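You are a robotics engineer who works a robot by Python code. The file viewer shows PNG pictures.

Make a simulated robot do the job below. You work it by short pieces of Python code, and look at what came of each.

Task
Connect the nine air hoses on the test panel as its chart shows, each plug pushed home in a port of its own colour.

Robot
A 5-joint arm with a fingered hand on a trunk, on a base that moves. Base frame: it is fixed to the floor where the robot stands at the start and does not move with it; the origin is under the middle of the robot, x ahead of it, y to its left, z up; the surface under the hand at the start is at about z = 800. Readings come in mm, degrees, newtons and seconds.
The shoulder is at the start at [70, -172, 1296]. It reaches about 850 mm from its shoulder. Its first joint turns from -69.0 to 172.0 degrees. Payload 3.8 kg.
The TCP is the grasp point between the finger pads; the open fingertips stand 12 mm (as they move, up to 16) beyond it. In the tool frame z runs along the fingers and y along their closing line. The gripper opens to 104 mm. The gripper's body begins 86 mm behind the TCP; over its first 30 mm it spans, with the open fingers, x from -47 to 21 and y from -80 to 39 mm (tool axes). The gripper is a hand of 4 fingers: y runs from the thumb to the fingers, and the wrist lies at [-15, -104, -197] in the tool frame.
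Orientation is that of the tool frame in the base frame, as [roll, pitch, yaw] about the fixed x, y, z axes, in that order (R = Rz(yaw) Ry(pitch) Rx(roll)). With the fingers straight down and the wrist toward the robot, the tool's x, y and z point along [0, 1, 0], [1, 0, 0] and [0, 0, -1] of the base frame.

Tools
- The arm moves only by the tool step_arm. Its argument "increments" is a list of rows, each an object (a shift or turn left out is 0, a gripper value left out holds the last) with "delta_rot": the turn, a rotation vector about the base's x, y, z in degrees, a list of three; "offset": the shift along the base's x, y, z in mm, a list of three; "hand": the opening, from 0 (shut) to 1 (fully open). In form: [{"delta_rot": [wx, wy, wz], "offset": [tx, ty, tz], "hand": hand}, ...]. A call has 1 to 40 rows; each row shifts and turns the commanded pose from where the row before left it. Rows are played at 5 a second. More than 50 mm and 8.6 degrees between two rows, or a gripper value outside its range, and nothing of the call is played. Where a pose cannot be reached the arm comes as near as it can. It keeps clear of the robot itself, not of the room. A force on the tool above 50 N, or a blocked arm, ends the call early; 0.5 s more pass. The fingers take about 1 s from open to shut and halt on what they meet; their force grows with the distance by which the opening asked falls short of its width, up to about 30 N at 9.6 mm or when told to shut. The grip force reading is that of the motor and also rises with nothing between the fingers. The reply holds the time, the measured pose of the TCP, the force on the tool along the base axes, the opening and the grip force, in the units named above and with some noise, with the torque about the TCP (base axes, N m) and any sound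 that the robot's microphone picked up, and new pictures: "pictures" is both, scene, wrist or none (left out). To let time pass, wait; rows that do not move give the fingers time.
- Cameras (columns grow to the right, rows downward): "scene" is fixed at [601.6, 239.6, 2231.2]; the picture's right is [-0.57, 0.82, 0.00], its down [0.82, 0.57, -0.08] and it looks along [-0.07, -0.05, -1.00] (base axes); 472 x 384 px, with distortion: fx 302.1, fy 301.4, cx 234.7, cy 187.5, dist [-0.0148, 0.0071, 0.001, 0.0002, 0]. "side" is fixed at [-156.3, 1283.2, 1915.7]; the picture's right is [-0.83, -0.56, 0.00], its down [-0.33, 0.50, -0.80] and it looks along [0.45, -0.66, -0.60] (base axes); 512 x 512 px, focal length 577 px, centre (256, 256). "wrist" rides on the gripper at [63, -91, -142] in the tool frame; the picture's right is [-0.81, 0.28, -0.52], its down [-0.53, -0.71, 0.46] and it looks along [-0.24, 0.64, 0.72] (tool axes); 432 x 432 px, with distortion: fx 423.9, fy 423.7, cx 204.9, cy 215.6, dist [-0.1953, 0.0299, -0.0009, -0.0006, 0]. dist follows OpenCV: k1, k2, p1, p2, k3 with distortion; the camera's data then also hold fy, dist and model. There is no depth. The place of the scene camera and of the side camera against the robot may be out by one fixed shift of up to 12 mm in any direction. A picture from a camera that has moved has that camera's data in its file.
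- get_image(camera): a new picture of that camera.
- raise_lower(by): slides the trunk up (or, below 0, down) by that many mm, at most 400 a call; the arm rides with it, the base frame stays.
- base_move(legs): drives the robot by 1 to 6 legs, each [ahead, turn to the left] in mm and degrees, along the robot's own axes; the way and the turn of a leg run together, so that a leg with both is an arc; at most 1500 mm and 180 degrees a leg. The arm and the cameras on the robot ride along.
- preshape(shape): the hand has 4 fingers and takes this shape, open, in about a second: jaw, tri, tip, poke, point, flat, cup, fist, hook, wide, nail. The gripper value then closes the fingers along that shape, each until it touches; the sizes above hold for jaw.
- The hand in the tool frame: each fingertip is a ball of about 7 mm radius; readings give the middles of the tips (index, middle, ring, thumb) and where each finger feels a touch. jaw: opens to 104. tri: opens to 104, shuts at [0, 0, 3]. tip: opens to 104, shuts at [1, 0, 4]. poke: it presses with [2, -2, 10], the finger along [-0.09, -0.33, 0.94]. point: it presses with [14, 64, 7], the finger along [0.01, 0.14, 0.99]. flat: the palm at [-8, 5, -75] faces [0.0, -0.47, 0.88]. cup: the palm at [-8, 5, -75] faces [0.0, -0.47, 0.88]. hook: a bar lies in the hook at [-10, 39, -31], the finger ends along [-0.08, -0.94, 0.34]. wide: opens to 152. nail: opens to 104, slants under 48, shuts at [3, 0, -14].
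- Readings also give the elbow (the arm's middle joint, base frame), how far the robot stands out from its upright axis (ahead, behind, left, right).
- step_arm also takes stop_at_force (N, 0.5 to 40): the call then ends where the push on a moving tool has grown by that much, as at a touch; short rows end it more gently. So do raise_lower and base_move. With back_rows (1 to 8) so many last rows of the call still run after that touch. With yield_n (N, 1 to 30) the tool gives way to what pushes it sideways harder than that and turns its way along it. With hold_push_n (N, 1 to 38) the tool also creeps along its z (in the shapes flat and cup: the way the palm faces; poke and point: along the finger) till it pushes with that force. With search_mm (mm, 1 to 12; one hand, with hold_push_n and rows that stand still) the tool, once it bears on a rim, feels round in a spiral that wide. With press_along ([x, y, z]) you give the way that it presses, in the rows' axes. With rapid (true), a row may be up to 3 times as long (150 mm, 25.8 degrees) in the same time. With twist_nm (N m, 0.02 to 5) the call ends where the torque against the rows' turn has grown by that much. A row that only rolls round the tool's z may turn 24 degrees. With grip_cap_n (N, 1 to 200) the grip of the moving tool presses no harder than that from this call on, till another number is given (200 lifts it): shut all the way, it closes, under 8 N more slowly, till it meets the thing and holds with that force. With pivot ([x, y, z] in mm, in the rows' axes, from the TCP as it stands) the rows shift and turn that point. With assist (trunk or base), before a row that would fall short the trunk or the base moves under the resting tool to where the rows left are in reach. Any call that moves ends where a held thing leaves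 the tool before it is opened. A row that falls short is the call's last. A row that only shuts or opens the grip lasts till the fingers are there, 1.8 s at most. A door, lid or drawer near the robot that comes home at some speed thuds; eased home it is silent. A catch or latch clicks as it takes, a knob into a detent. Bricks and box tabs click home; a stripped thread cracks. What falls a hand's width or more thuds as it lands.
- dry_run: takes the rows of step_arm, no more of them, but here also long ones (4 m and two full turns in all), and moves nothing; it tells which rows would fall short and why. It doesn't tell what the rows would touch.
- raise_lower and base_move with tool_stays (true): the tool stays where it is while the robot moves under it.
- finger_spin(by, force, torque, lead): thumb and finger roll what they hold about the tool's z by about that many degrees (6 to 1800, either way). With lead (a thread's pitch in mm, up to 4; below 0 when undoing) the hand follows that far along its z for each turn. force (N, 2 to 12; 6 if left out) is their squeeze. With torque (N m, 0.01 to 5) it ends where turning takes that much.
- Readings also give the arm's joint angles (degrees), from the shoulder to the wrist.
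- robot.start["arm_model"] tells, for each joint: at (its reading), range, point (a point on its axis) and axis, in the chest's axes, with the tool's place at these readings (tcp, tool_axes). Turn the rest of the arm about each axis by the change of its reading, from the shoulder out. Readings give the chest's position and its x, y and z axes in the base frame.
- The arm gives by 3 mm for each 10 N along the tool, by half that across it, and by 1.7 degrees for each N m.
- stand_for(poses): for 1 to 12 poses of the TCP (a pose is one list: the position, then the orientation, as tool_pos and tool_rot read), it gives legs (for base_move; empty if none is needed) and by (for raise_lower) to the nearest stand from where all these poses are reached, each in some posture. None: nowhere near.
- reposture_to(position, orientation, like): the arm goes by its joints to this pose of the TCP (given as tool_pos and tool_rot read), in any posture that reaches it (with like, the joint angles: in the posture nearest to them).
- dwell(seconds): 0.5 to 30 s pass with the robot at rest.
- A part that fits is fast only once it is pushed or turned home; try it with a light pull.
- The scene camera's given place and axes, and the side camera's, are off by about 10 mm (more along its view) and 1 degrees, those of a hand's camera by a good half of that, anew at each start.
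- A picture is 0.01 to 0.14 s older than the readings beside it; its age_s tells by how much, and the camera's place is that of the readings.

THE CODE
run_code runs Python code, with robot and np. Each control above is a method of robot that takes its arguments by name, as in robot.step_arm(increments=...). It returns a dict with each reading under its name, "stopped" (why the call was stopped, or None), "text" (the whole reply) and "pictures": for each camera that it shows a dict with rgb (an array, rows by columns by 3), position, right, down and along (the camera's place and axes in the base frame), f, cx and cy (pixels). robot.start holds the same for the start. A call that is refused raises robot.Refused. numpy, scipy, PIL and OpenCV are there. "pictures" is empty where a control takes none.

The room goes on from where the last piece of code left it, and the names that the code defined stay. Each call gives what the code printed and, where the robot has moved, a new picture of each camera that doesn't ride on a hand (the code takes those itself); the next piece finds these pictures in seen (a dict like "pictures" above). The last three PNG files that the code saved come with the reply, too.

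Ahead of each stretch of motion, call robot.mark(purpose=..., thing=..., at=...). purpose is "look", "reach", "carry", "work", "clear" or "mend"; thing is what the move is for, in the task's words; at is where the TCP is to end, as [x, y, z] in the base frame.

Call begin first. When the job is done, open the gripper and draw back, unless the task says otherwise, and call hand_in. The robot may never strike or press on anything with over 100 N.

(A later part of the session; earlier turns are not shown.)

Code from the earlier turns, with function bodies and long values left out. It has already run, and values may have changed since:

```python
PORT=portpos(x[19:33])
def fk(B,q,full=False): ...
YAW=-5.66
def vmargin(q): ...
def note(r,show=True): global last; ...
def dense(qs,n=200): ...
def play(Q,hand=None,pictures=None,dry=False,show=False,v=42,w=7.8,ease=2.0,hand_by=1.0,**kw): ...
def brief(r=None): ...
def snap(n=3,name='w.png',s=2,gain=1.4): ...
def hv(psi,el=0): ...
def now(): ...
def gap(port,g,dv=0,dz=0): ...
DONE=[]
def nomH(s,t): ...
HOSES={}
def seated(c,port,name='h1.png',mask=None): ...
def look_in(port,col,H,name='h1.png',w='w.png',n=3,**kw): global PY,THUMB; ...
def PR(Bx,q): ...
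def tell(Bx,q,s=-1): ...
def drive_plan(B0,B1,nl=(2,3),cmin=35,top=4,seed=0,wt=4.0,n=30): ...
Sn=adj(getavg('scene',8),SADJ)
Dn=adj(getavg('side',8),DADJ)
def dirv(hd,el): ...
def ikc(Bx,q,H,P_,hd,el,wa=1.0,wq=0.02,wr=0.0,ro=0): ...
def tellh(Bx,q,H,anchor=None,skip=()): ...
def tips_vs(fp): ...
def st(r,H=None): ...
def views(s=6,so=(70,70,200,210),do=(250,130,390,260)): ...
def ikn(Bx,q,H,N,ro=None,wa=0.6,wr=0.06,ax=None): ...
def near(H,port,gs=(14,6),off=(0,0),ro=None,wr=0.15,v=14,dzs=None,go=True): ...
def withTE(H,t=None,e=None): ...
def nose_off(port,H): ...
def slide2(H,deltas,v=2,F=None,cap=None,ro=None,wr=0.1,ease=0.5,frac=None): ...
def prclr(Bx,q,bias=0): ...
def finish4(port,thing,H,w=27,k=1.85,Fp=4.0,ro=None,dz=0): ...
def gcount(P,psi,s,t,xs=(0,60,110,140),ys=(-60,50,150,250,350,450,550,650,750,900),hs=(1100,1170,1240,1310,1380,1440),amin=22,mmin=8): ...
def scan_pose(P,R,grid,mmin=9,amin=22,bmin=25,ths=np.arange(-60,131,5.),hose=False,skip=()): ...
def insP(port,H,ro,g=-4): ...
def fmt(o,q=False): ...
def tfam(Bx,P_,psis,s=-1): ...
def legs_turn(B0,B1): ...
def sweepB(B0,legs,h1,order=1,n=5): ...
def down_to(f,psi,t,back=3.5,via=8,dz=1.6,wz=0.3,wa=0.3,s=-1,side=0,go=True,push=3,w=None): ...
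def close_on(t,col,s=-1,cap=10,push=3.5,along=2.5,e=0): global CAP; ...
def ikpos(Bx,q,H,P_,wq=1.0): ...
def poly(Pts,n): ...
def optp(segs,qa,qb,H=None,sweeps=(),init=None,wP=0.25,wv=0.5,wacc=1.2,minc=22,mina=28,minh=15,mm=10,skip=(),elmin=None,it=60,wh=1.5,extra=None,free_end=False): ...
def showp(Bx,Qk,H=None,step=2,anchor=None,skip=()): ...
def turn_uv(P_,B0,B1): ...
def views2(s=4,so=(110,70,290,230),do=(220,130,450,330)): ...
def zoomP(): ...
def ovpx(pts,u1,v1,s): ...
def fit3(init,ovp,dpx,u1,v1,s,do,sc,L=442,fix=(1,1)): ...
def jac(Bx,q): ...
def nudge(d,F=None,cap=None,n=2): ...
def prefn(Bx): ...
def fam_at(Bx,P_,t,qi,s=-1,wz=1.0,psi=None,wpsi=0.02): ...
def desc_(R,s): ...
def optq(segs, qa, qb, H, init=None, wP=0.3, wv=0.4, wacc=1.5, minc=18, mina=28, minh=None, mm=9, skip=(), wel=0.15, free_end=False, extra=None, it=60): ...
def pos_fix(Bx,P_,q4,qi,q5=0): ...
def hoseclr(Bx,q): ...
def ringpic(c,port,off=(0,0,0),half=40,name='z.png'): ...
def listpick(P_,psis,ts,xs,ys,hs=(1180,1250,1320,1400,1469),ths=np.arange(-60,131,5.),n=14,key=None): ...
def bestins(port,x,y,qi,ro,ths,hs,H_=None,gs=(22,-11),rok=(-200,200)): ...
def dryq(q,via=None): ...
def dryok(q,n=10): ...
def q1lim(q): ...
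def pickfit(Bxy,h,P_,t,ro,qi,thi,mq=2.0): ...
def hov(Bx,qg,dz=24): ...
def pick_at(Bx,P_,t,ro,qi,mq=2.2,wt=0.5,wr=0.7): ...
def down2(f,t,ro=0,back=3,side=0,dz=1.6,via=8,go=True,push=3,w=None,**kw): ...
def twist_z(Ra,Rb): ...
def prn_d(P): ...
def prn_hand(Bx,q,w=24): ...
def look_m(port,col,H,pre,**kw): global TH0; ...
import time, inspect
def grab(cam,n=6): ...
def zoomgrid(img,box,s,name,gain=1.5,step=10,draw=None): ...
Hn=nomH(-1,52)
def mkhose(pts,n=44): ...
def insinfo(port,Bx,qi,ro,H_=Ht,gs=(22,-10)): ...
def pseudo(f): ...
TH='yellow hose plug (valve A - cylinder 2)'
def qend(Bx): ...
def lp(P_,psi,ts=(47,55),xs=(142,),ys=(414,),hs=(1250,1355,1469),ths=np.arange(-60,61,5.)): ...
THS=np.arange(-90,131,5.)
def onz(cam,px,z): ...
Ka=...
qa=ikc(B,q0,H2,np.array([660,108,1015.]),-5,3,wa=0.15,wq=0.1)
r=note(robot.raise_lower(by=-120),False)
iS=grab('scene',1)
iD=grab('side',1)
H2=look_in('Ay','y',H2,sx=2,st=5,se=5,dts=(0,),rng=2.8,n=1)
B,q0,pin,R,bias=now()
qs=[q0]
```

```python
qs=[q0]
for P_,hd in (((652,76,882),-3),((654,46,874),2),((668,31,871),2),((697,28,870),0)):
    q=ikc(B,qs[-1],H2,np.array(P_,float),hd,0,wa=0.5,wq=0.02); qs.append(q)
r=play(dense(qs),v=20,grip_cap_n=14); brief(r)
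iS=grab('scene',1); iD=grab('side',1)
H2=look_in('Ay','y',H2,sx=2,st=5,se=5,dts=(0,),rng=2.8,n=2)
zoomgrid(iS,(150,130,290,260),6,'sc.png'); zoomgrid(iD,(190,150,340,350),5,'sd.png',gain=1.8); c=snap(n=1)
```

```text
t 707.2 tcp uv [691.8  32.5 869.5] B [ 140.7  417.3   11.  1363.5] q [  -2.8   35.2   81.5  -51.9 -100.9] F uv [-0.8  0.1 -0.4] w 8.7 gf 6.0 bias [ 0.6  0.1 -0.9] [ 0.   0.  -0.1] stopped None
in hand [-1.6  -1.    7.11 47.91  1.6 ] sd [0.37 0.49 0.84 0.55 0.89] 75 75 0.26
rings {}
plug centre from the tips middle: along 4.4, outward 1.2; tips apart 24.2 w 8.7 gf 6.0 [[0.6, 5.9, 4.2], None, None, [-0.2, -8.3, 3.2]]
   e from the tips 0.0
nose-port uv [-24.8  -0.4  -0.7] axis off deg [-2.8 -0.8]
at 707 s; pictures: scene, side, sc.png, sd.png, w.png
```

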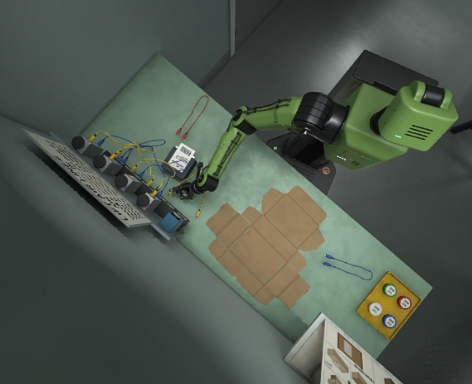

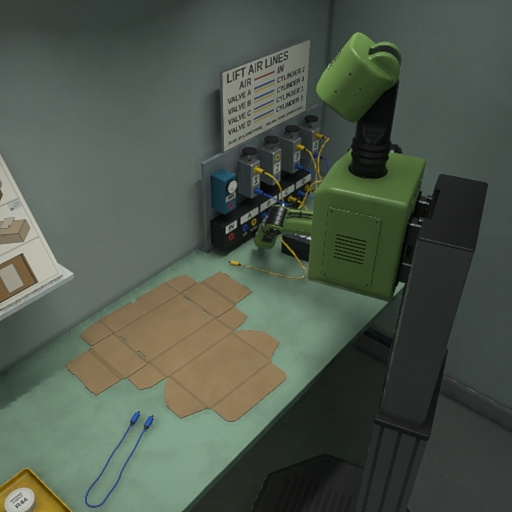

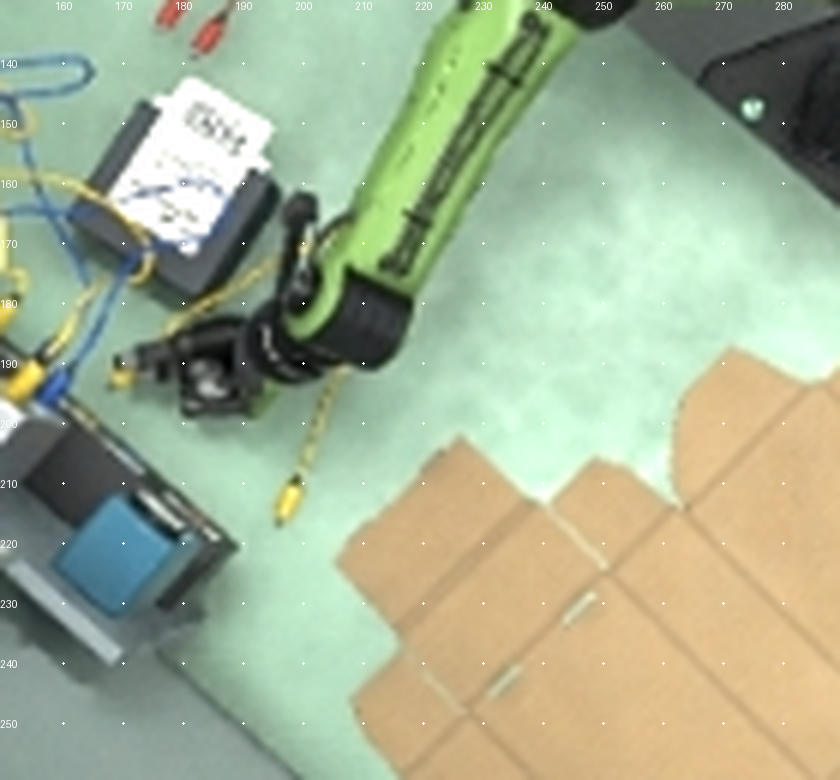

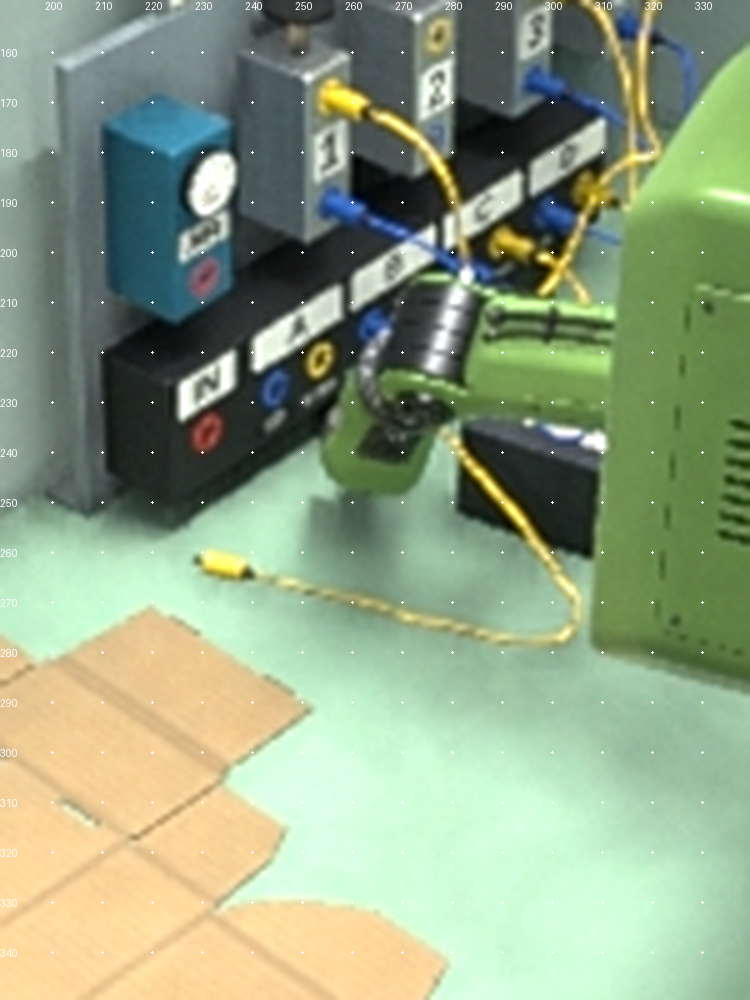

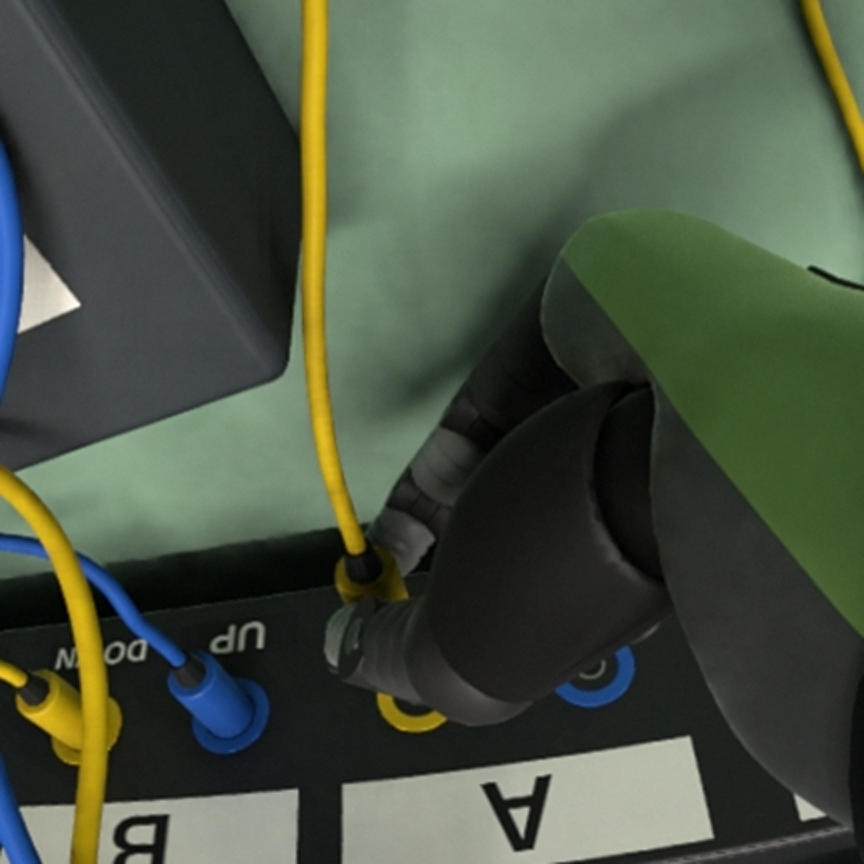

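```python
robot.mark(purpose='work',thing=TH,at=[float(round(x)) for x in PORT['Ay']])
near(H2,'Ay',(13,6),(0.2,0.1),-72,dzs=(0.5,0),wr=0.03)
H3=look_in('Ay','y',H2,sx=2,st=4,se=5,dts=(0,),rng=2.4,n=2)
print(nose_off('Ay',H3))
c=snap(n=2)
try: seated(c,'Bb',name='z.png')
except Exception as ex: print(ex)
```

```text
[708.  28. 871.] hd -0 el 0 roll -72 q [  -2.   35.   80.  -49. -104.] [13, 118, 36] {}
[715.  28. 871.] hd -0 el 0 roll -73 q [  -0.   35.   78.  -48. -105.] [6, 111, 32] {}
t 708.3 tcp uv [708.3  30.9 868.9] B [ 140.8  417.3   11.  1363.5] q [  -0.5   34.7   77.9  -48.5 -105. ] F uv [-0.5  0.1  0.1] w 8.7 gf 6.3 bias [ 0.  -0.7 -1. ] [-0. -0.  0.] stopped None
t 708.3 F [-0.5, 0.2, 0.1] w 8.7 gf 6.3 tips [0.9, 10.0, 3.5] [0.0, -14.2, 2.7] touch [[0.8, 5.7, 4.1], None, None, [-0.1, -8.2, 3.1]] z 868.5 [ 0.3 -0. ]
in hand [-1.73 -1.13  7.36 47.85  0.35] sd [0.37 0.49 0.84 0.54 0.92] 69 73 0.21
rings {}
plug centre from the tips middle: along 4.6, outward 1.2; tips apart 24.2 w 8.7 gf 6.3 [[0.8, 5.7, 4.1], None, None, [-0.1, -8.2, 3.1]]
   e from the tips 0.0
nose-port uv [-7.6 -0.5 -0.3] axis off deg [-0.2  1. ]
[-6.62 -0.47 -0.31]
Bb depth, dv, dz, angles (array([ 9. ,  0.5, -0.2, -0. , -1.4]), array([0.7, 0.3, 0.4, 0.6, 0.9]), 79, 79)
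at 708 s; pictures: scene, side, h1.png, w.png, z.png
```

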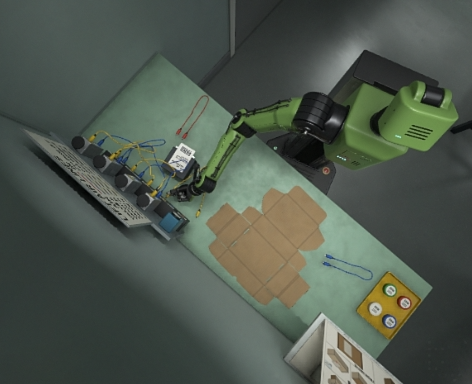

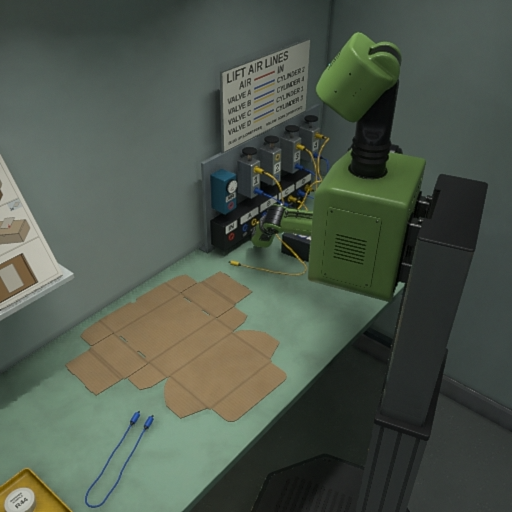

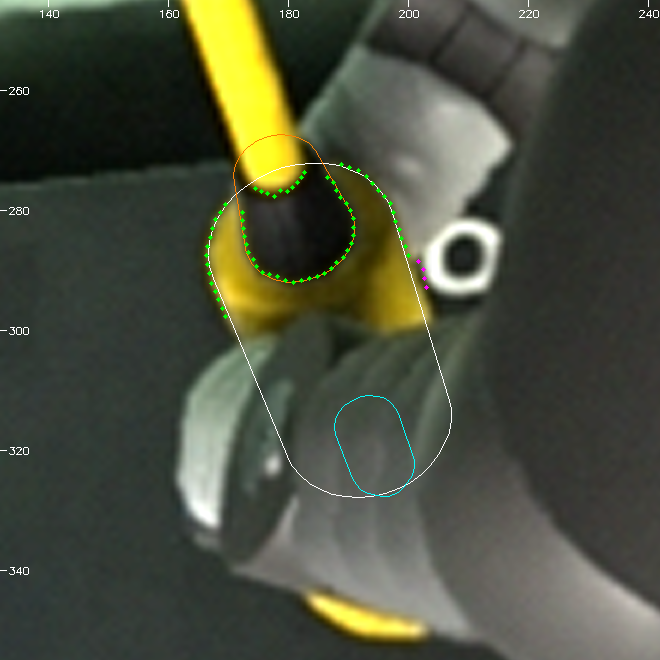

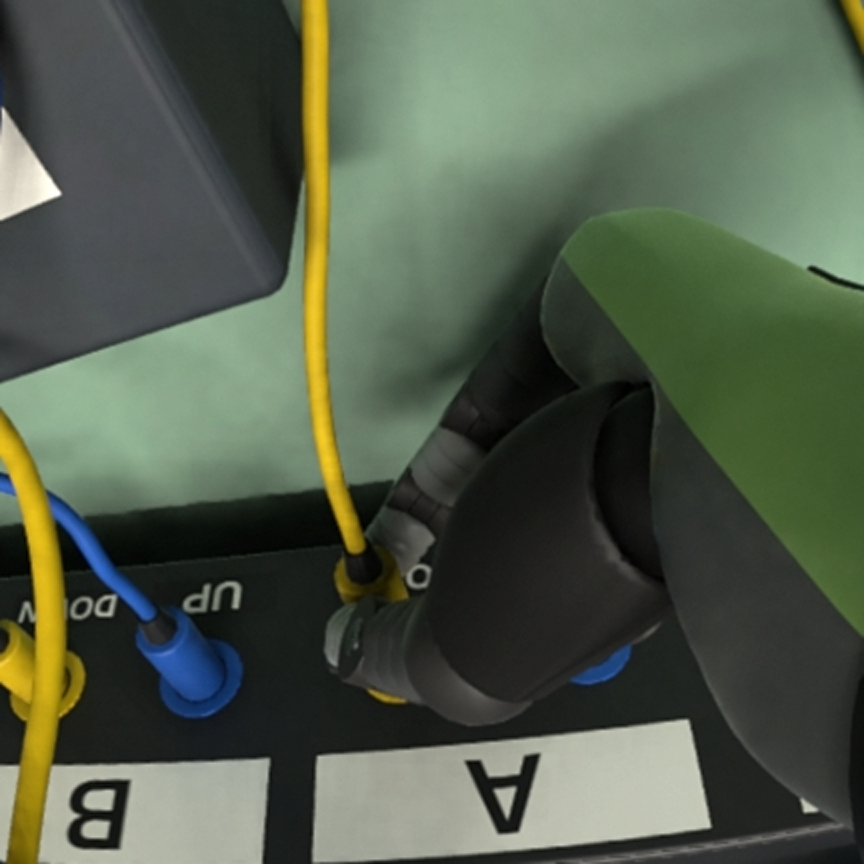

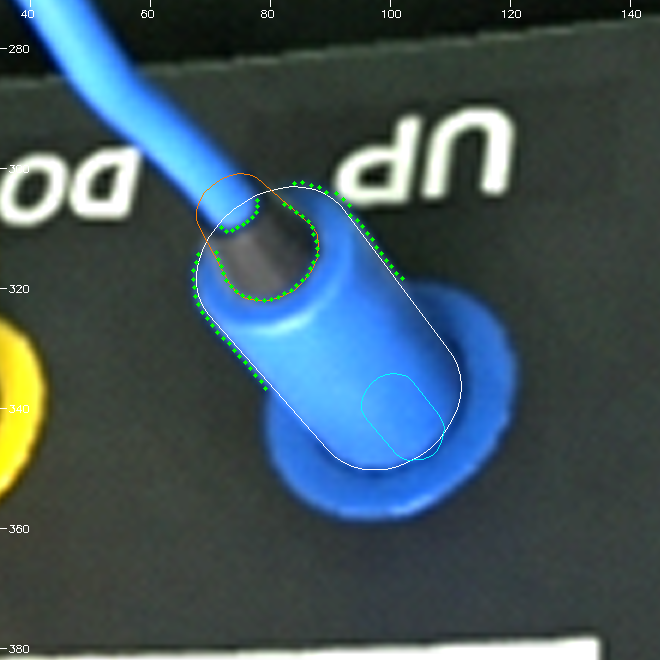

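```python
d=nose_off('Ay',H3)-np.array([0,0.4,-0.1]); print(d)
r=slide2(H3,[(-d[0]-3,-d[1],-d[2]+0.3),(-d[0]+5,-d[1],-d[2]+0.3)],v=3,F=5,cap=14,wr=0.03)
d2=nose_off('Ay',H3); print(d2)
if d2[0]>1.5 and np.hypot(d2[1]-0.4,d2[2])<2.2:
    r=slide2(H3,[(3,0,0.5),(14,0,1.5)],v=2.4,F=17,cap=24,wr=0.06,frac=(0.3,0.6))
H4=look_in('Ay','y',H3,sx=2,st=6,se=6,dts=(0,),rng=2.4,n=2)
print(nose_off('Ay',H4))
```

```text
[-6.62 -0.87 -0.21]
t 709.6 tcp uv [718.2  31.1 870.5] B [ 140.2  417.4   11.  1363.5] q [   2.2   33.9   75.5  -49.2 -107.3] F uv [-3.9  0.5 -1.2] w 8.3 gf 12.8 bias [ 0.2 -1.3  0.2] [ 0.  -0.  -0.1] stopped None
   heard None
t 709.6 F [-3.8, 0.9, -1.2] w 8.3 gf 12.8 tips [0.9, 10.0, 3.5] [0.3, -12.9, 2.9] touch [[1.3, 5.4, 3.7], None, None, [-0.3, -8.4, 3.4]] z 869.7 [0.2 0. ]
[ 3.24 -0.19  0.49]
t 711.3 tcp uv [726.8  32.  870.7] B [ 137.6  418.5   11.  1363.6] q [   4.3   33.4   73.   -48.7 -109. ] F uv [-12.2   1.6  -2.3] w 6.9 gf 24.0 bias [ 2.4 -0.5  0.9] [-0.  -0.1  0.1] stopped None
   heard snap
t 711.3 F [-12.0, 2.8, -2.3] w 6.9 gf 24.0 tips [1.4, 10.3, 4.2] [1.3, -12.1, 1.9] touch [[2.0, 7.0, 4.5], None, None, [1.1, -6.7, 3.5]] z 869.7 [0.8 1.6]
in hand [ 0.06  0.08  6.62 49.91  1.88] sd [0.37 0.5  0.84 0.52 0.93] 67 69 0.22
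rings {}
plug centre from the tips middle: along 3.6, outward 1.3; tips apart 22.5 w 6.9 gf 24.0 [[2.0, 7.0, 4.5], None, None, [1.1, -6.7, 3.5]]
   e from the tips -4.3
nose-port uv [ 8.3 -0.4 -1.8] axis off deg [-1.6 -2.2]
[ 9.31 -0.47 -1.84]
at 711 s; pictures: scene, side, w.png, h1.png
```

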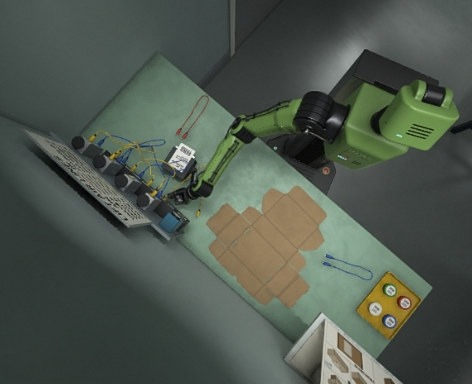

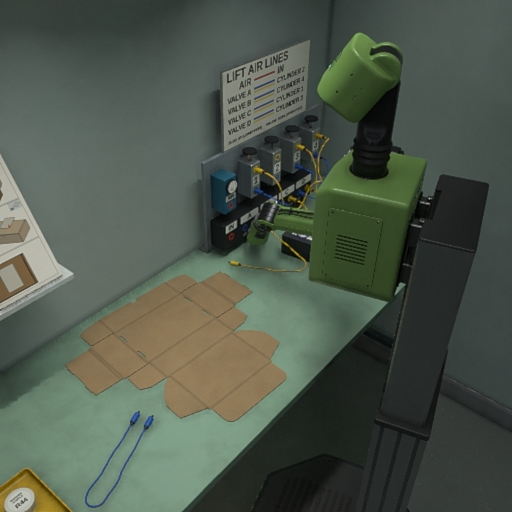

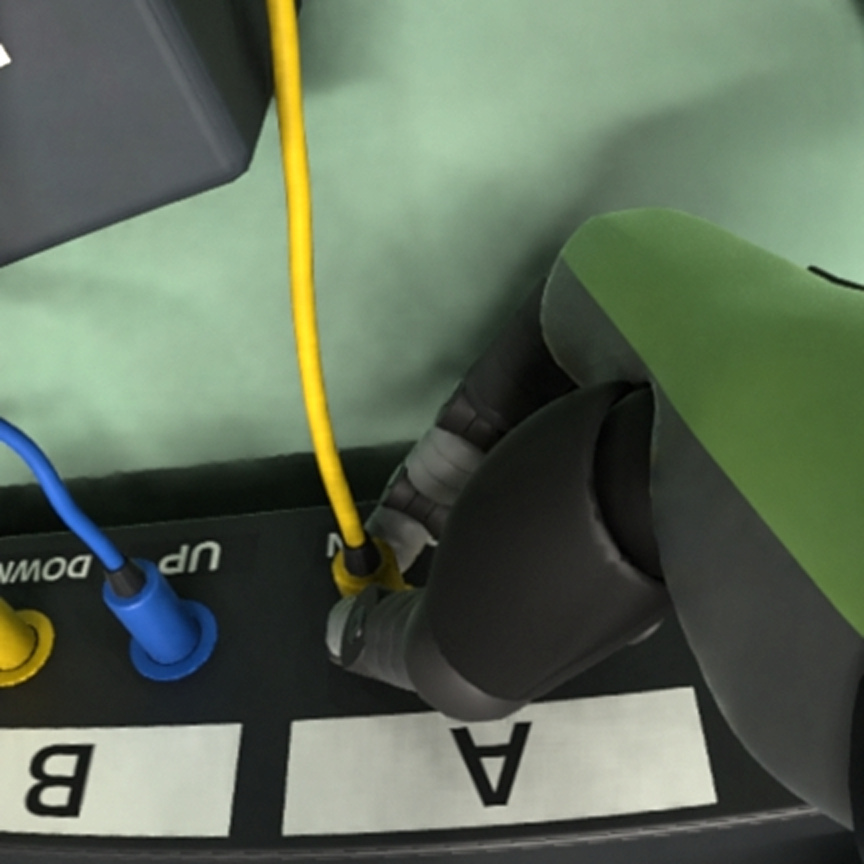

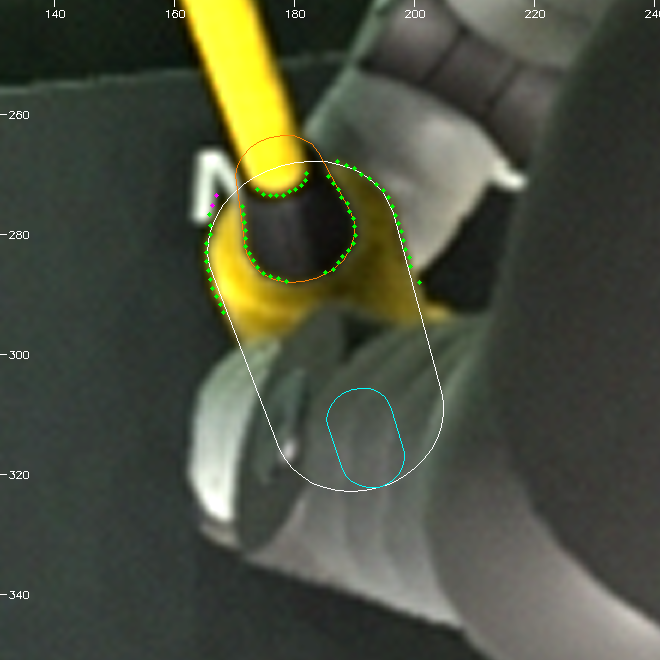

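```python
ok=finish4('Ay',TH,H4,Fp=5,dz=0)
print(ok,DONE)
iS=grab('scene',4); iD=grab('side',4)
zoomgrid(iS,(150,130,290,260),6,'sc.png'); zoomgrid(iD,(190,150,340,350),5,'sd.png',gain=1.8); c=snap(n=2)
```

```text
t 712.4 tcp uv [724.6  30.3 872.3] B [ 142.   416.    11.  1362.5] q [   3.    33.9   74.5  -48.5 -108.1] F uv [ 1.3 -0.3 -3.1] w 6.3 gf 24.0 bias [-0.9  0.   1.3] [0.1 0.  0.1] stopped None
   heard None
t 712.4 F [1.3, -0.4, -3.1] w 6.3 gf 24.0 tips [1.4, 10.3, 4.2] [-1.1, -12.4, 1.2] touch [[0.3, 6.3, 4.0], None, None, [-0.5, -7.0, 3.2]] z 871.1 [0.4 0.7]
t 712.9 tcp uv [724.3  30.5 872.1] B [ 142.3  415.8   11.  1362.6] q [   2.9   33.9   74.6  -48.4 -108.1] F uv [ 2.8 -1.2 -2.4] w 6.3 gf 24.4 bias [-1.2  0.3  1.1] [0.  0.  0.1] stopped None
   heard None
t 712.9 F [2.7, -1.5, -2.4] w 6.3 gf 24.4 tips [1.2, 10.3, 4.4] [-1.1, -12.4, 1.2] touch [[1.3, 6.9, 4.5], None, None, [0.4, -7.2, 3.4]] z 871.0 [1.4 1. ]
pull 2.8
Ay depth, dv, dz, angles (array([10.2, -0.2,  0.4, -0.4, -1.6]), array([0.8, 0.2, 0.5, 0.3, 0.9]), 75, 77)
True ['Db', '3b', 'Dy', '4b', '3y', 'Bb', '1b', 'Cb', '1y', 'Cy', 'By', '4y', 'Ay']
at 715 s; pictures: scene, side, sc.png, sd.png, w.png
```

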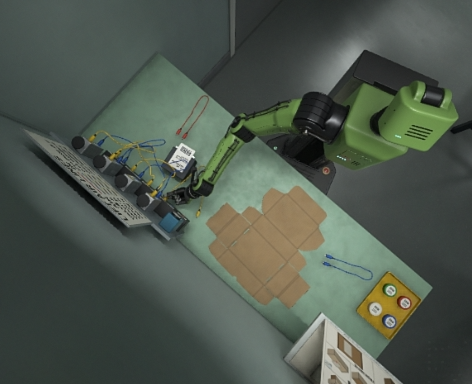

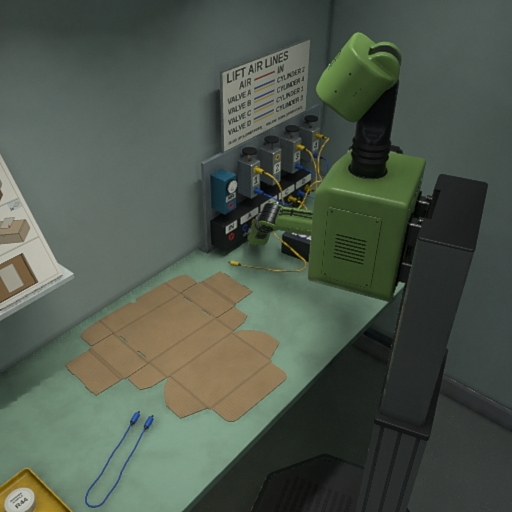

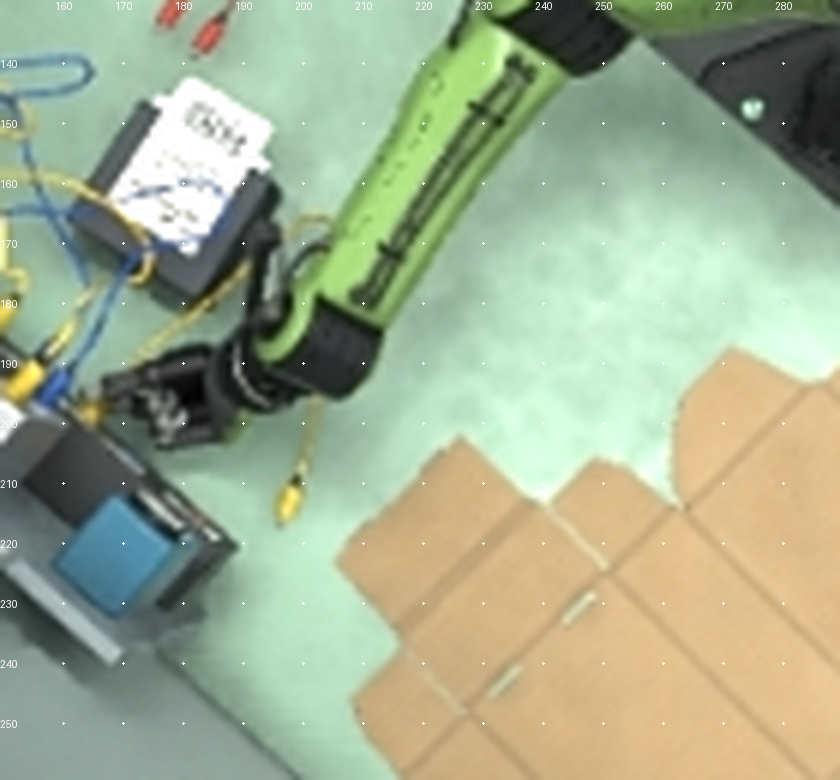

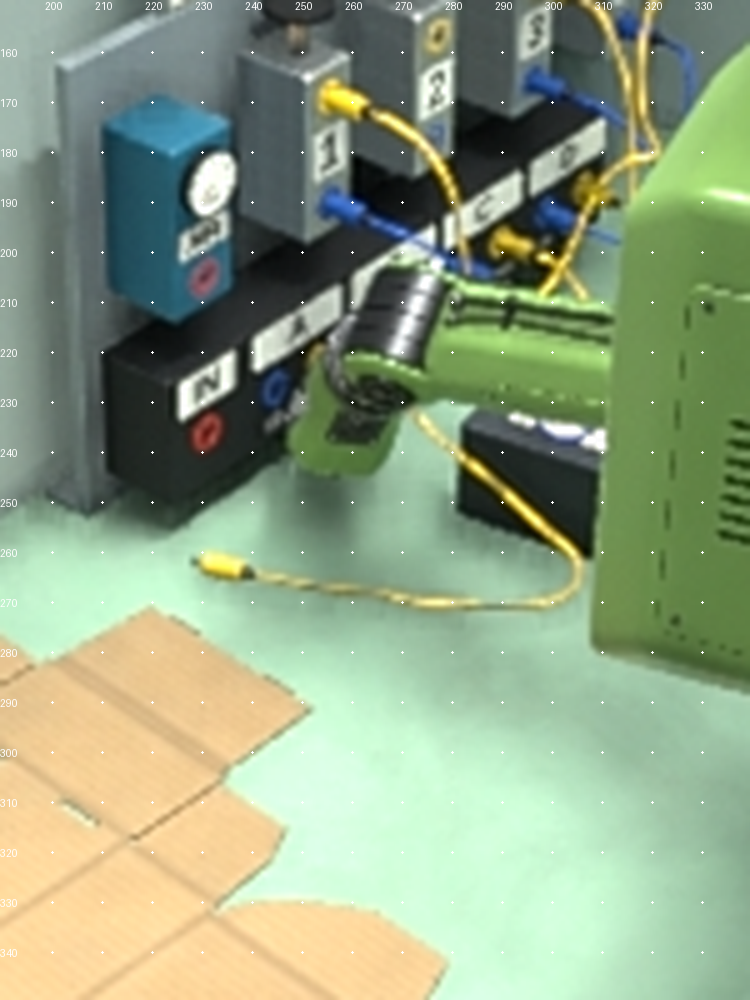

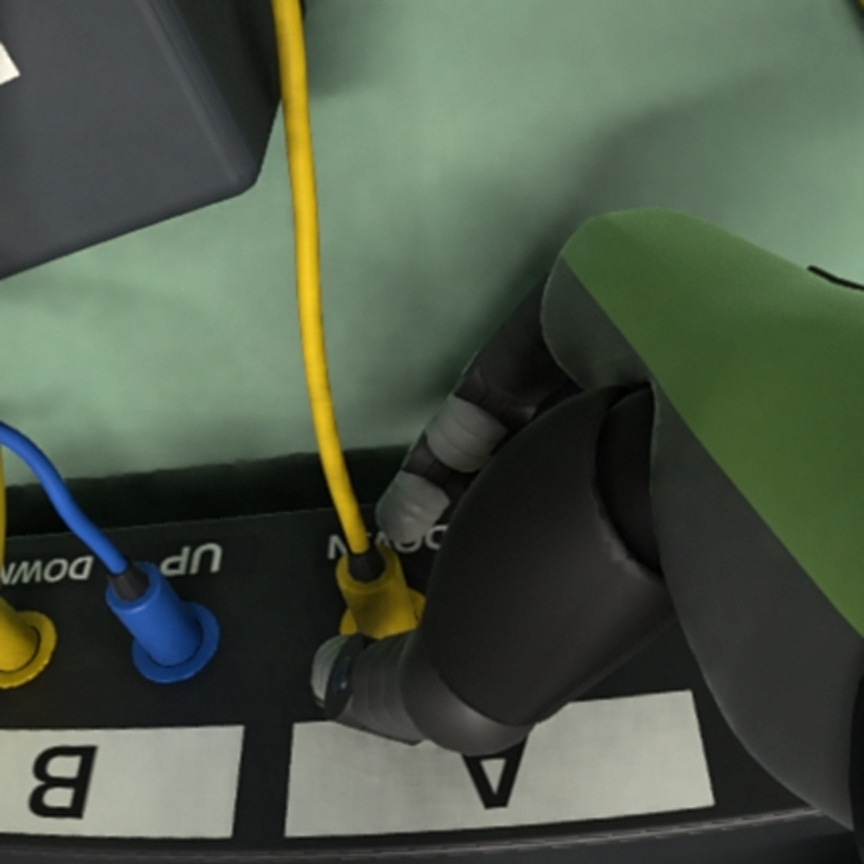

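```python
HOSES['y4']=mkhose([(717,28,870),(670,27,865),(620,35,850),(570,45,832),(525,55,815),(512,80,808),(545,108,804),(610,140,804),(685,173,807)],100)
B,q0,pin,R,bias=now()
res=[]
for P_ in ((482.3,781.2),(448.8,768.3)):
  for psi in (-95,-85,-76,-66,-56):
    o=lp(P_,psi,ts=(52,),xs=(-40,0,40,80,120),ys=(200,280,360,440,520,600),hs=(1250,1362,1469),ths=THS)
    for e in o:
        if e[3][1]>=q1lim(e[3])+2 and e[4]>14 and e[5]>28: res.append((P_,)+e)
res.sort(key=lambda e: np.hypot(e[3][0]-142,e[3][1]-416)+3*abs(e[3][2]-11)+abs(e[3][3]-1362)+3*abs(e[1]+75)-3*min(e[5],30))
for e in res[:30]: print(e[0],e[1],e[3].round(),e[4].round(),'m %.0f base %.0f arm %.0f'%e[5:8])
```

```text
(482.3, 781.2) -76 [  40.  440.  109. 1362.] [-12.  41.  63. -98.  68.] m 17 base 31 arm 91
(482.3, 781.2) -76 [   0.  440.  109. 1362.] [ -9.  43.  54. -91.  65.] m 24 base 72 arm 91
(482.3, 781.2) -85 [  40.  440.  108. 1362.] [ -4.  40.  54. -99.  68.] m 16 base 35 arm 91
(482.3, 781.2) -76 [  40.  520.  105. 1362.] [ -23.   40.   76. -100.   72.] m 15 base 49 arm 91
(448.8, 768.3) -76 [   0.  440.  109. 1362.] [-13.  41.  64. -97.  68.] m 18 base 72 arm 91
(482.3, 781.2) -66 [   0.  440.  111. 1362.] [-19.  44.  64. -88.  66.] m 27 base 68 arm 91
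(482.3, 781.2) -76 [ -40.  440.  109. 1362.] [ -5.  45.  43. -82.  62.] m 33 base 111 arm 91
(482.3, 781.2) -76 [   0.  520.  103. 1362.] [-20.  42.  69. -94.  69.] m 21 base 92 arm 91
(448.8, 768.3) -76 [   0.  360.  116. 1362.] [ -1.  43.  43. -90.  64.] m 25 base 52 arm 91
(482.3, 781.2) -85 [   0.  440.  108. 1362.] [ -0.  42.  43. -91.  65.] m 24 base 74 arm 91
(482.3, 781.2) -95 [  40.  440.  106. 1362.] [  6.  39.  41. -99.  69.] m 16 base 38 arm 91
(448.8, 768.3) -76 [ -40.  440.  108. 1362.] [-10.  43.  55. -90.  65.] m 25 base 114 arm 91
(482.3, 781.2) -76 [ -40.  520.  102. 1362.] [-16.  44.  61. -88.  65.] m 27 base 134 arm 91
(482.3, 781.2) -66 [  40.  520.  109. 1362.] [-33.  42.  82. -95.  75.] m 20 base 39 arm 91
(482.3, 781.2) -66 [   0.  360.  117. 1362.] [ -7.  45.  44. -81.  62.] m 34 base 50 arm 91
(448.8, 768.3) -66 [   0.  440.  112. 1362.] [-22.  43.  72. -94.  69.] m 21 base 67 arm 91
(448.8, 768.3) -76 [   0.  520.  104. 1362.] [-23.  41.  77. -99.  72.] m 16 base 90 arm 91
(448.8, 768.3) -85 [   0.  440.  107. 1362.] [ -4.  40.  55. -99.  68.] m 16 base 76 arm 91
(482.3, 781.2) -66 [   0.  520.  107. 1362.] [-30.  44.  76. -90.  72.] m 25 base 84 arm 91
(482.3, 781.2) -66 [ -40.  440.  110. 1362.] [-16.  46.  55. -81.  63.] m 34 base 110 arm 91
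(448.8, 768.3) -66 [   0.  360.  117. 1362.] [-11.  43.  55. -89.  64.] m 26 base 51 arm 91
(482.3, 781.2) -56 [   0.  440.  114. 1362.] [-30.  46.  71. -83.  69.] m 32 base 62 arm 91
(482.3, 781.2) -76 [   0.  360.  119. 1362.] [  6.  45.  22. -76.  61.] m 20 base 47 arm 91
(482.3, 781.2) -85 [   0.  520.  101. 1362.] [-11.  41.  62. -97.  67.] m 18 base 98 arm 91
(448.8, 768.3) -76 [ -40.  520.  102. 1362.] [-20.  43.  70. -94.  69.] m 21 base 134 arm 91
(448.8, 768.3) -66 [ -40.  440.  110. 1362.] [-20.  44.  65. -87.  66.] m 28 base 110 arm 91
(448.8, 768.3) -66 [  40.  520.  112. 1362.] [-36.  40.  88. -99.  79.] m 16 base 34 arm 91
(482.3, 781.2) -66 [ -40.  520.  105. 1362.] [-27.  46.  69. -83.  68.] m 32 base 128 arm 91
(448.8, 768.3) -85 [ -40.  440.  107. 1362.] [ -1.  42.  44. -91.  65.] m 24 base 116 arm 91
(482.3, 781.2) -85 [ -40.  520.  101. 1362.] [ -7.  43.  52. -90.  64.] m 25 base 138 arm 91
at 715 s; pictures: none, as the robot has not moved
```

```python
B1=np.array([-5,390,114,B[3]])
sol=drive_plan(B,B1); print(sol[:2] if sol is not None else None)
PB4=np.array([448.8,768.3,808.5])
qg=fam_at(B1,PB4,52,np.array([-8,42,55,-92,65.]),psi=-75); print(tell(B1,qg),vmargin(qg[None]))
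qh=hov(B1,qg,26); print(tell(B1,qh))
qm=np.array([-21,37,130,-66,-43.])
for s_ in np.linspace(0,1,11): print(tellh(B1,qh+(qm-qh)*s_,Hn))
```

```text
cost 644 [[-188.0, 47.0], [80.0, 56.0]] via [[-11.0, 313.0, 58.0]] clear 63
cost 702 [[-132.0, 28.0], [-41.0, 38.0], [65.0, 37.0]] via [[23.0, 361.0, 39.0], [1.0, 327.0, 77.0]] clear 63
cost 702 [[-153.0, 37.0], [-10.0, 39.0], [59.0, 27.0]] via [[10.0, 342.0, 48.0], [6.0, 333.0, 87.0]] clear 63
cost 704 [[-100.0, 18.0], [-78.0, 43.0], [68.0, 43.0]] via [[47.0, 382.0, 29.0], [-2.0, 324.0, 71.0]] clear 63
[array([[-188.39,   46.76],
       [  80.47,   56.26]]), array([[-131.69,   28.16],
       [ -41.35,   37.88],
       [  64.79,   36.97]])]
[449. 768. 808.] q [-14.  43.  61. -91.  65.] hd/t/roll [-67.1  52.    0. ] {'table_hand': 14} [0, 94, 85] [23.87]
[449. 768. 834.] q [-13.  45.  62. -98.  64.] hd/t/roll [-69.5  55.5   1.5] {'table_hand': 39} [26, 108, 85]
[450. 767. 835.] hd -64 el 4 roll 1 q [-13.  45.  62. -98.  64.] [26, 108, 85] {}
[420. 791. 828.] hd -52 el 3 roll -8 q [-14.  44.  69. -95.  54.] [17, 118, 85] {'table_hand': 29}
[388. 814. 825.] hd -39 el 2 roll -15 q [-15.  43.  76. -91.  43.] [12, 130, 85] {'table_hand': 23}
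[354. 835. 827.] hd -25 el -1 roll -21 q [-15.  42.  83. -88.  32.] [12, 147, 85] {'table_hand': 23}
[318. 855. 833.] hd -12 el -3 roll -25 q [-16.  42.  89. -85.  21.] [17, 168, 85] {'table_hand': 28}
[280. 874. 843.] hd 2 el -6 roll -27 q [-17.  41.  96. -82.  11.] [27, 192, 85] {}
[241. 891. 859.] hd 17 el -7 roll -27 q [-18.  40. 103. -79.  -0.] [43, 218, 85] {}
[201. 904. 880.] hd 31 el -8 roll -27 q [-19.  39. 110. -76. -11.] [75, 240, 85] {}
[159. 915. 907.] hd 45 el -6 roll -25 q [-19.  39. 116. -72. -22.] [118, 247, 85] {}
[118. 921. 939.] hd 59 el -2 roll -24 q [-20.  38. 123. -69. -32.] [171, 246, 85] {}
[ 78. 922. 978.] hd 71 el 4 roll -23 q [-21.  37. 130. -66. -43.] [225, 244, 85] {}
at 715 s; pictures: none, as the robot has not moved
```

```python
t0=time.time()
Hq=nomH(-1,48)
def ins1(port,Bx,qi,ro,H_=Hq):
    q=np.array(qi,float); out=[]
    for g in (22,-10):
        q=ikn(Bx,q,H_,gap(port,g),ro=ro,wr=0.01)
        p,R=PR(Bx,q); a=R@H_['a']; N=p+R@H_['X']+a*22.3
        err=np.linalg.norm(N-gap(port,g)); ang=np.degrees(np.arccos(np.clip(a@hv(YAW),-1,1)))
        out.append((err,ang,vmargin(q[None])[0],q.copy(),np.degrees(np.arcsin(R[2,1]))))
    return max(o[0] for o in out),max(o[1] for o in out),min(o[2] for o in out),q,out[-1][4]
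print(gap('Ab',22),PORT['Ab'],YAW)
for x,y in ((0,300),(50,300),(96,300),(50,220),(96,220)):
    for h in (1362,1469):
        row=[]
        for th in (30,38,46,54,62):
            e=ins1('Ab',np.array([x,y,th,h],float),[-15,45,75,-35,-80],-60)
            row.append('%d:%s'%(th,'-' if e[0]>1 or e[1]>1 else 'm%.0f r%.0f %s'%(e[2],e[4],e[3].round().astype(int).tolist())))
        print(x,y,h,' | '.join(row))
print(time.time()-t0)
```

```text
[725.51   2.31 870.06] [747.4    0.15 870.06] -5.643347199045062
0 300 1362 30:- | 38:- | 46:- | 54:- | 62:-
0 300 1469 30:- | 38:- | 46:- | 54:- | 62:-
50 300 1362 30:- | 38:- | 46:- | 54:- | 62:-
50 300 1469 30:- | 38:- | 46:- | 54:- | 62:-
96 300 1362 30:- | 38:- | 46:- | 54:- | 62:-
96 300 1469 30:- | 38:- | 46:- | 54:- | 62:-
50 220 1362 30:- | 38:- | 46:- | 54:- | 62:-
50 220 1469 30:- | 38:- | 46:- | 54:- | 62:-
96 220 1362 30:- | 38:- | 46:- | 54:- | 62:-
96 220 1469 30:- | 38:- | 46:- | 54:- | 62:-
3.1168172359466553
at 715 s; pictures: none, as the robot has not moved
```

```python
print(ins1('Ab',np.array([141,417,14,1362.]),[-15,45,75,-35,-80],-60))
pseudo(bestins)
```

```text
(np.float64(3.5355848222577655), np.float64(0.0179169449326898), np.float64(56.39804910572926), array([   1.01,   33.4 ,   79.3 ,  -53.16, -104.04]), np.float64(-71.2769030569046))
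-- bestins
H_ jif_not_none Hn_ jump_forward H_ =>H_ build_list =>out
ths get_iter extended_arg for_iter =>th
hs get_iter extended_arg for_iter =>h
np array x, y th, h build_list float ()2 =>Bx float base_clear Bx None subscr ()1 0 subscr ()1 =>bc
bc 30 bool(<) jif_false jump_backwar
np array qi float ()2 =>q True =>ok build_list =>ms build_list =>ros build_list =>qs
gs get_iter extended_arg for_iter =>g
ikn Bx, q H_ gap port g ()2 ro 0.01 ('wr',) ()6 =>q fk Bx, q ()2 None 2 slice unpack_seque =>p =>R
np linalg norm p R H_ 'X' subscr H_ 'a' subscr 22.3 * + @ + gap port g ()2 - ()1 np degrees np arccos min 1 R H_ 'a' subscr @ hv YAW ()1 @ ()2 ()1 ()1 + =>err
np degrees np arcsin R (2, 1) subscr ()1 ()1 =>r_ ms append float vmargin q None subscr ()1 0 subscr ()1 ()1 ros append r_ ()1 qs append q ()1
err 1.0 bool(>) jif_true rok 0 subscr r_ swap copy bool(<=) jif_false rok 1 subscr bool(<=) jif_false extended_arg jump_backwar jump_forward False =>ok jump_forward
end_for
ok jif_true extended_arg jump_backwar min ms ()1 9 bool(>) jif_true extended_arg jump_backwar out append min ms ()1 th, h np round ros ()1 qs 0 subscr round 0 ()1 build_tuple ()1 extended_arg jump_backwar
end_for extended_arg jump_backwar
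end_for
out sort <code object <lambda>  make_functio ('key',) ()1 out return_value
at 715 s; pictures: none, as the robot has not moved
```

```python
def ins1(port,Bx,qi,ro,H_=Hq):
    q=np.array(qi,float); out=[]
    for g in (22,-10):
        q=ikn(Bx,q,H_,gap(port,g),ro=ro,wr=0.01)
        p,R=fk(Bx,q)[:2]; a=R@H_['a']; N=p+R@H_['X']+a*22.3
        err=np.linalg.norm(N-gap(port,g)); ang=np.degrees(np.arccos(np.clip(a@hv(YAW),-1,1)))
        out.append((err,ang,vmargin(q[None])[0],q.copy(),np.degrees(np.arcsin(R[2,1]))))
    return max(o[0] for o in out),max(o[1] for o in out),min(o[2] for o in out),q,out[-1][4]
def scan_ins(port,xys,hs,ths,qi,ro):
  for x,y in xys:
    for h in hs:
        row=[]
        for th in ths:
            e=ins1(port,np.array([x,y,th,h],float),qi,ro)
            row.append('%d:%s'%(th,'-' if e[0]>1 or e[1]>1 else 'm%.0f r%.0f %s'%(e[2],e[4],e[3].round().astype(int).tolist())))
        print(port,x,y,h,' | '.join(row))
scan_ins('Ab',((0,300),(50,300),(96,300),(50,220),(96,220),(50,380)),(1362,1469),(30,38,46,54,62),[-15,45,75,-35,-80],-60)
```

```text
Ab 0 300 1362 30:m55 r-68 [16, 35, 57, -51, -98] | 38:m56 r-74 [7, 42, 58, -52, -89] | 46:m55 r-80 [-2, 47, 57, -53, -80] | 54:m47 r-87 [-11, 50, 53, -54, -73] | 62:m41 r-86 [-17, 51, 46, -54, -67]
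Ab 0 300 1469 30:- | 38:- | 46:- | 54:- | 62:-
Ab 50 300 1362 30:m55 r-69 [4, 37, 72, -57, -91] | 38:m54 r-74 [-5, 43, 73, -59, -81] | 46:m44 r-81 [-15, 48, 72, -60, -71] | 54:m36 r-88 [-23, 51, 68, -62, -64] | 62:m31 r-84 [-29, 51, 62, -63, -59]
Ab 50 300 1469 30:m38 r-61 [14, 30, 40, -30, -93] | 38:m41 r-64 [5, 35, 43, -31, -83] | 46:m41 r-67 [-3, 40, 43, -31, -73] | 54:m39 r-70 [-11, 43, 41, -30, -63] | 62:m33 r-74 [-17, 43, 35, -28, -55]
Ab 96 300 1362 30:m53 r-69 [-5, 38, 84, -61, -85] | 38:m44 r-74 [-15, 45, 84, -62, -73] | 46:m34 r-80 [-25, 50, 83, -64, -63] | 54:m27 r-87 [-33, 52, 80, -67, -56] | 62:m22 r-84 [-38, 51, 74, -69, -52]
Ab 96 300 1469 30:m54 r-60 [1, 31, 58, -36, -86] | 38:m51 r-62 [-7, 37, 59, -36, -75] | 46:m41 r-64 [-17, 41, 60, -35, -62] | 54:m30 r-65 [-26, 44, 58, -33, -50] | 62:-
Ab 50 220 1362 30:m51 r-61 [7, 30, 77, -61, -90] | 38:m49 r-67 [-1, 38, 79, -63, -81] | 46:m46 r-74 [-9, 44, 78, -66, -72] | 54:m43 r-82 [-17, 48, 75, -69, -65] | 62:m37 r-89 [-23, 49, 70, -72, -61]
Ab 50 220 1469 30:m47 r-54 [13, 25, 49, -36, -90] | 38:m50 r-58 [6, 31, 52, -37, -80] | 46:m51 r-61 [-2, 37, 53, -38, -71] | 54:m48 r-65 [-10, 40, 52, -39, -61] | 62:m41 r-71 [-16, 42, 49, -40, -54]
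Ab 96 220 1362 30:m48 r-60 [-2, 32, 89, -64, -85] | 38:m47 r-66 [-10, 39, 90, -66, -74] | 46:m42 r-72 [-18, 45, 89, -69, -65] | 54:m34 r-81 [-26, 49, 86, -73, -58] | 62:m29 r-89 [-32, 49, 81, -77, -54]
Ab 96 220 1469 30:m49 r-53 [3, 26, 64, -40, -85] | 38:m54 r-55 [-5, 32, 66, -41, -73] | 46:m45 r-58 [-14, 38, 67, -41, -62] | 54:m34 r-60 [-22, 42, 67, -40, -50] | 62:-
Ab 50 380 1362 30:m61 r-76 [2, 42, 64, -50, -93] | 38:m50 r-81 [-8, 48, 64, -51, -82] | 46:m39 r-86 [-18, 52, 62, -51, -71] | 54:m31 r-88 [-27, 53, 58, -52, -63] | 62:m26 r-82 [-33, 51, 51, -51, -57]
Ab 50 380 1469 30:m10 r-67 [25, 33, 12, -13, -102] | 38:m17 r-69 [13, 38, 19, -16, -91] | 46:m12 r-71 [7, 41, 14, -13, -82] | 54:- | 62:-
at 715 s; pictures: none, as the robot has not moved
```

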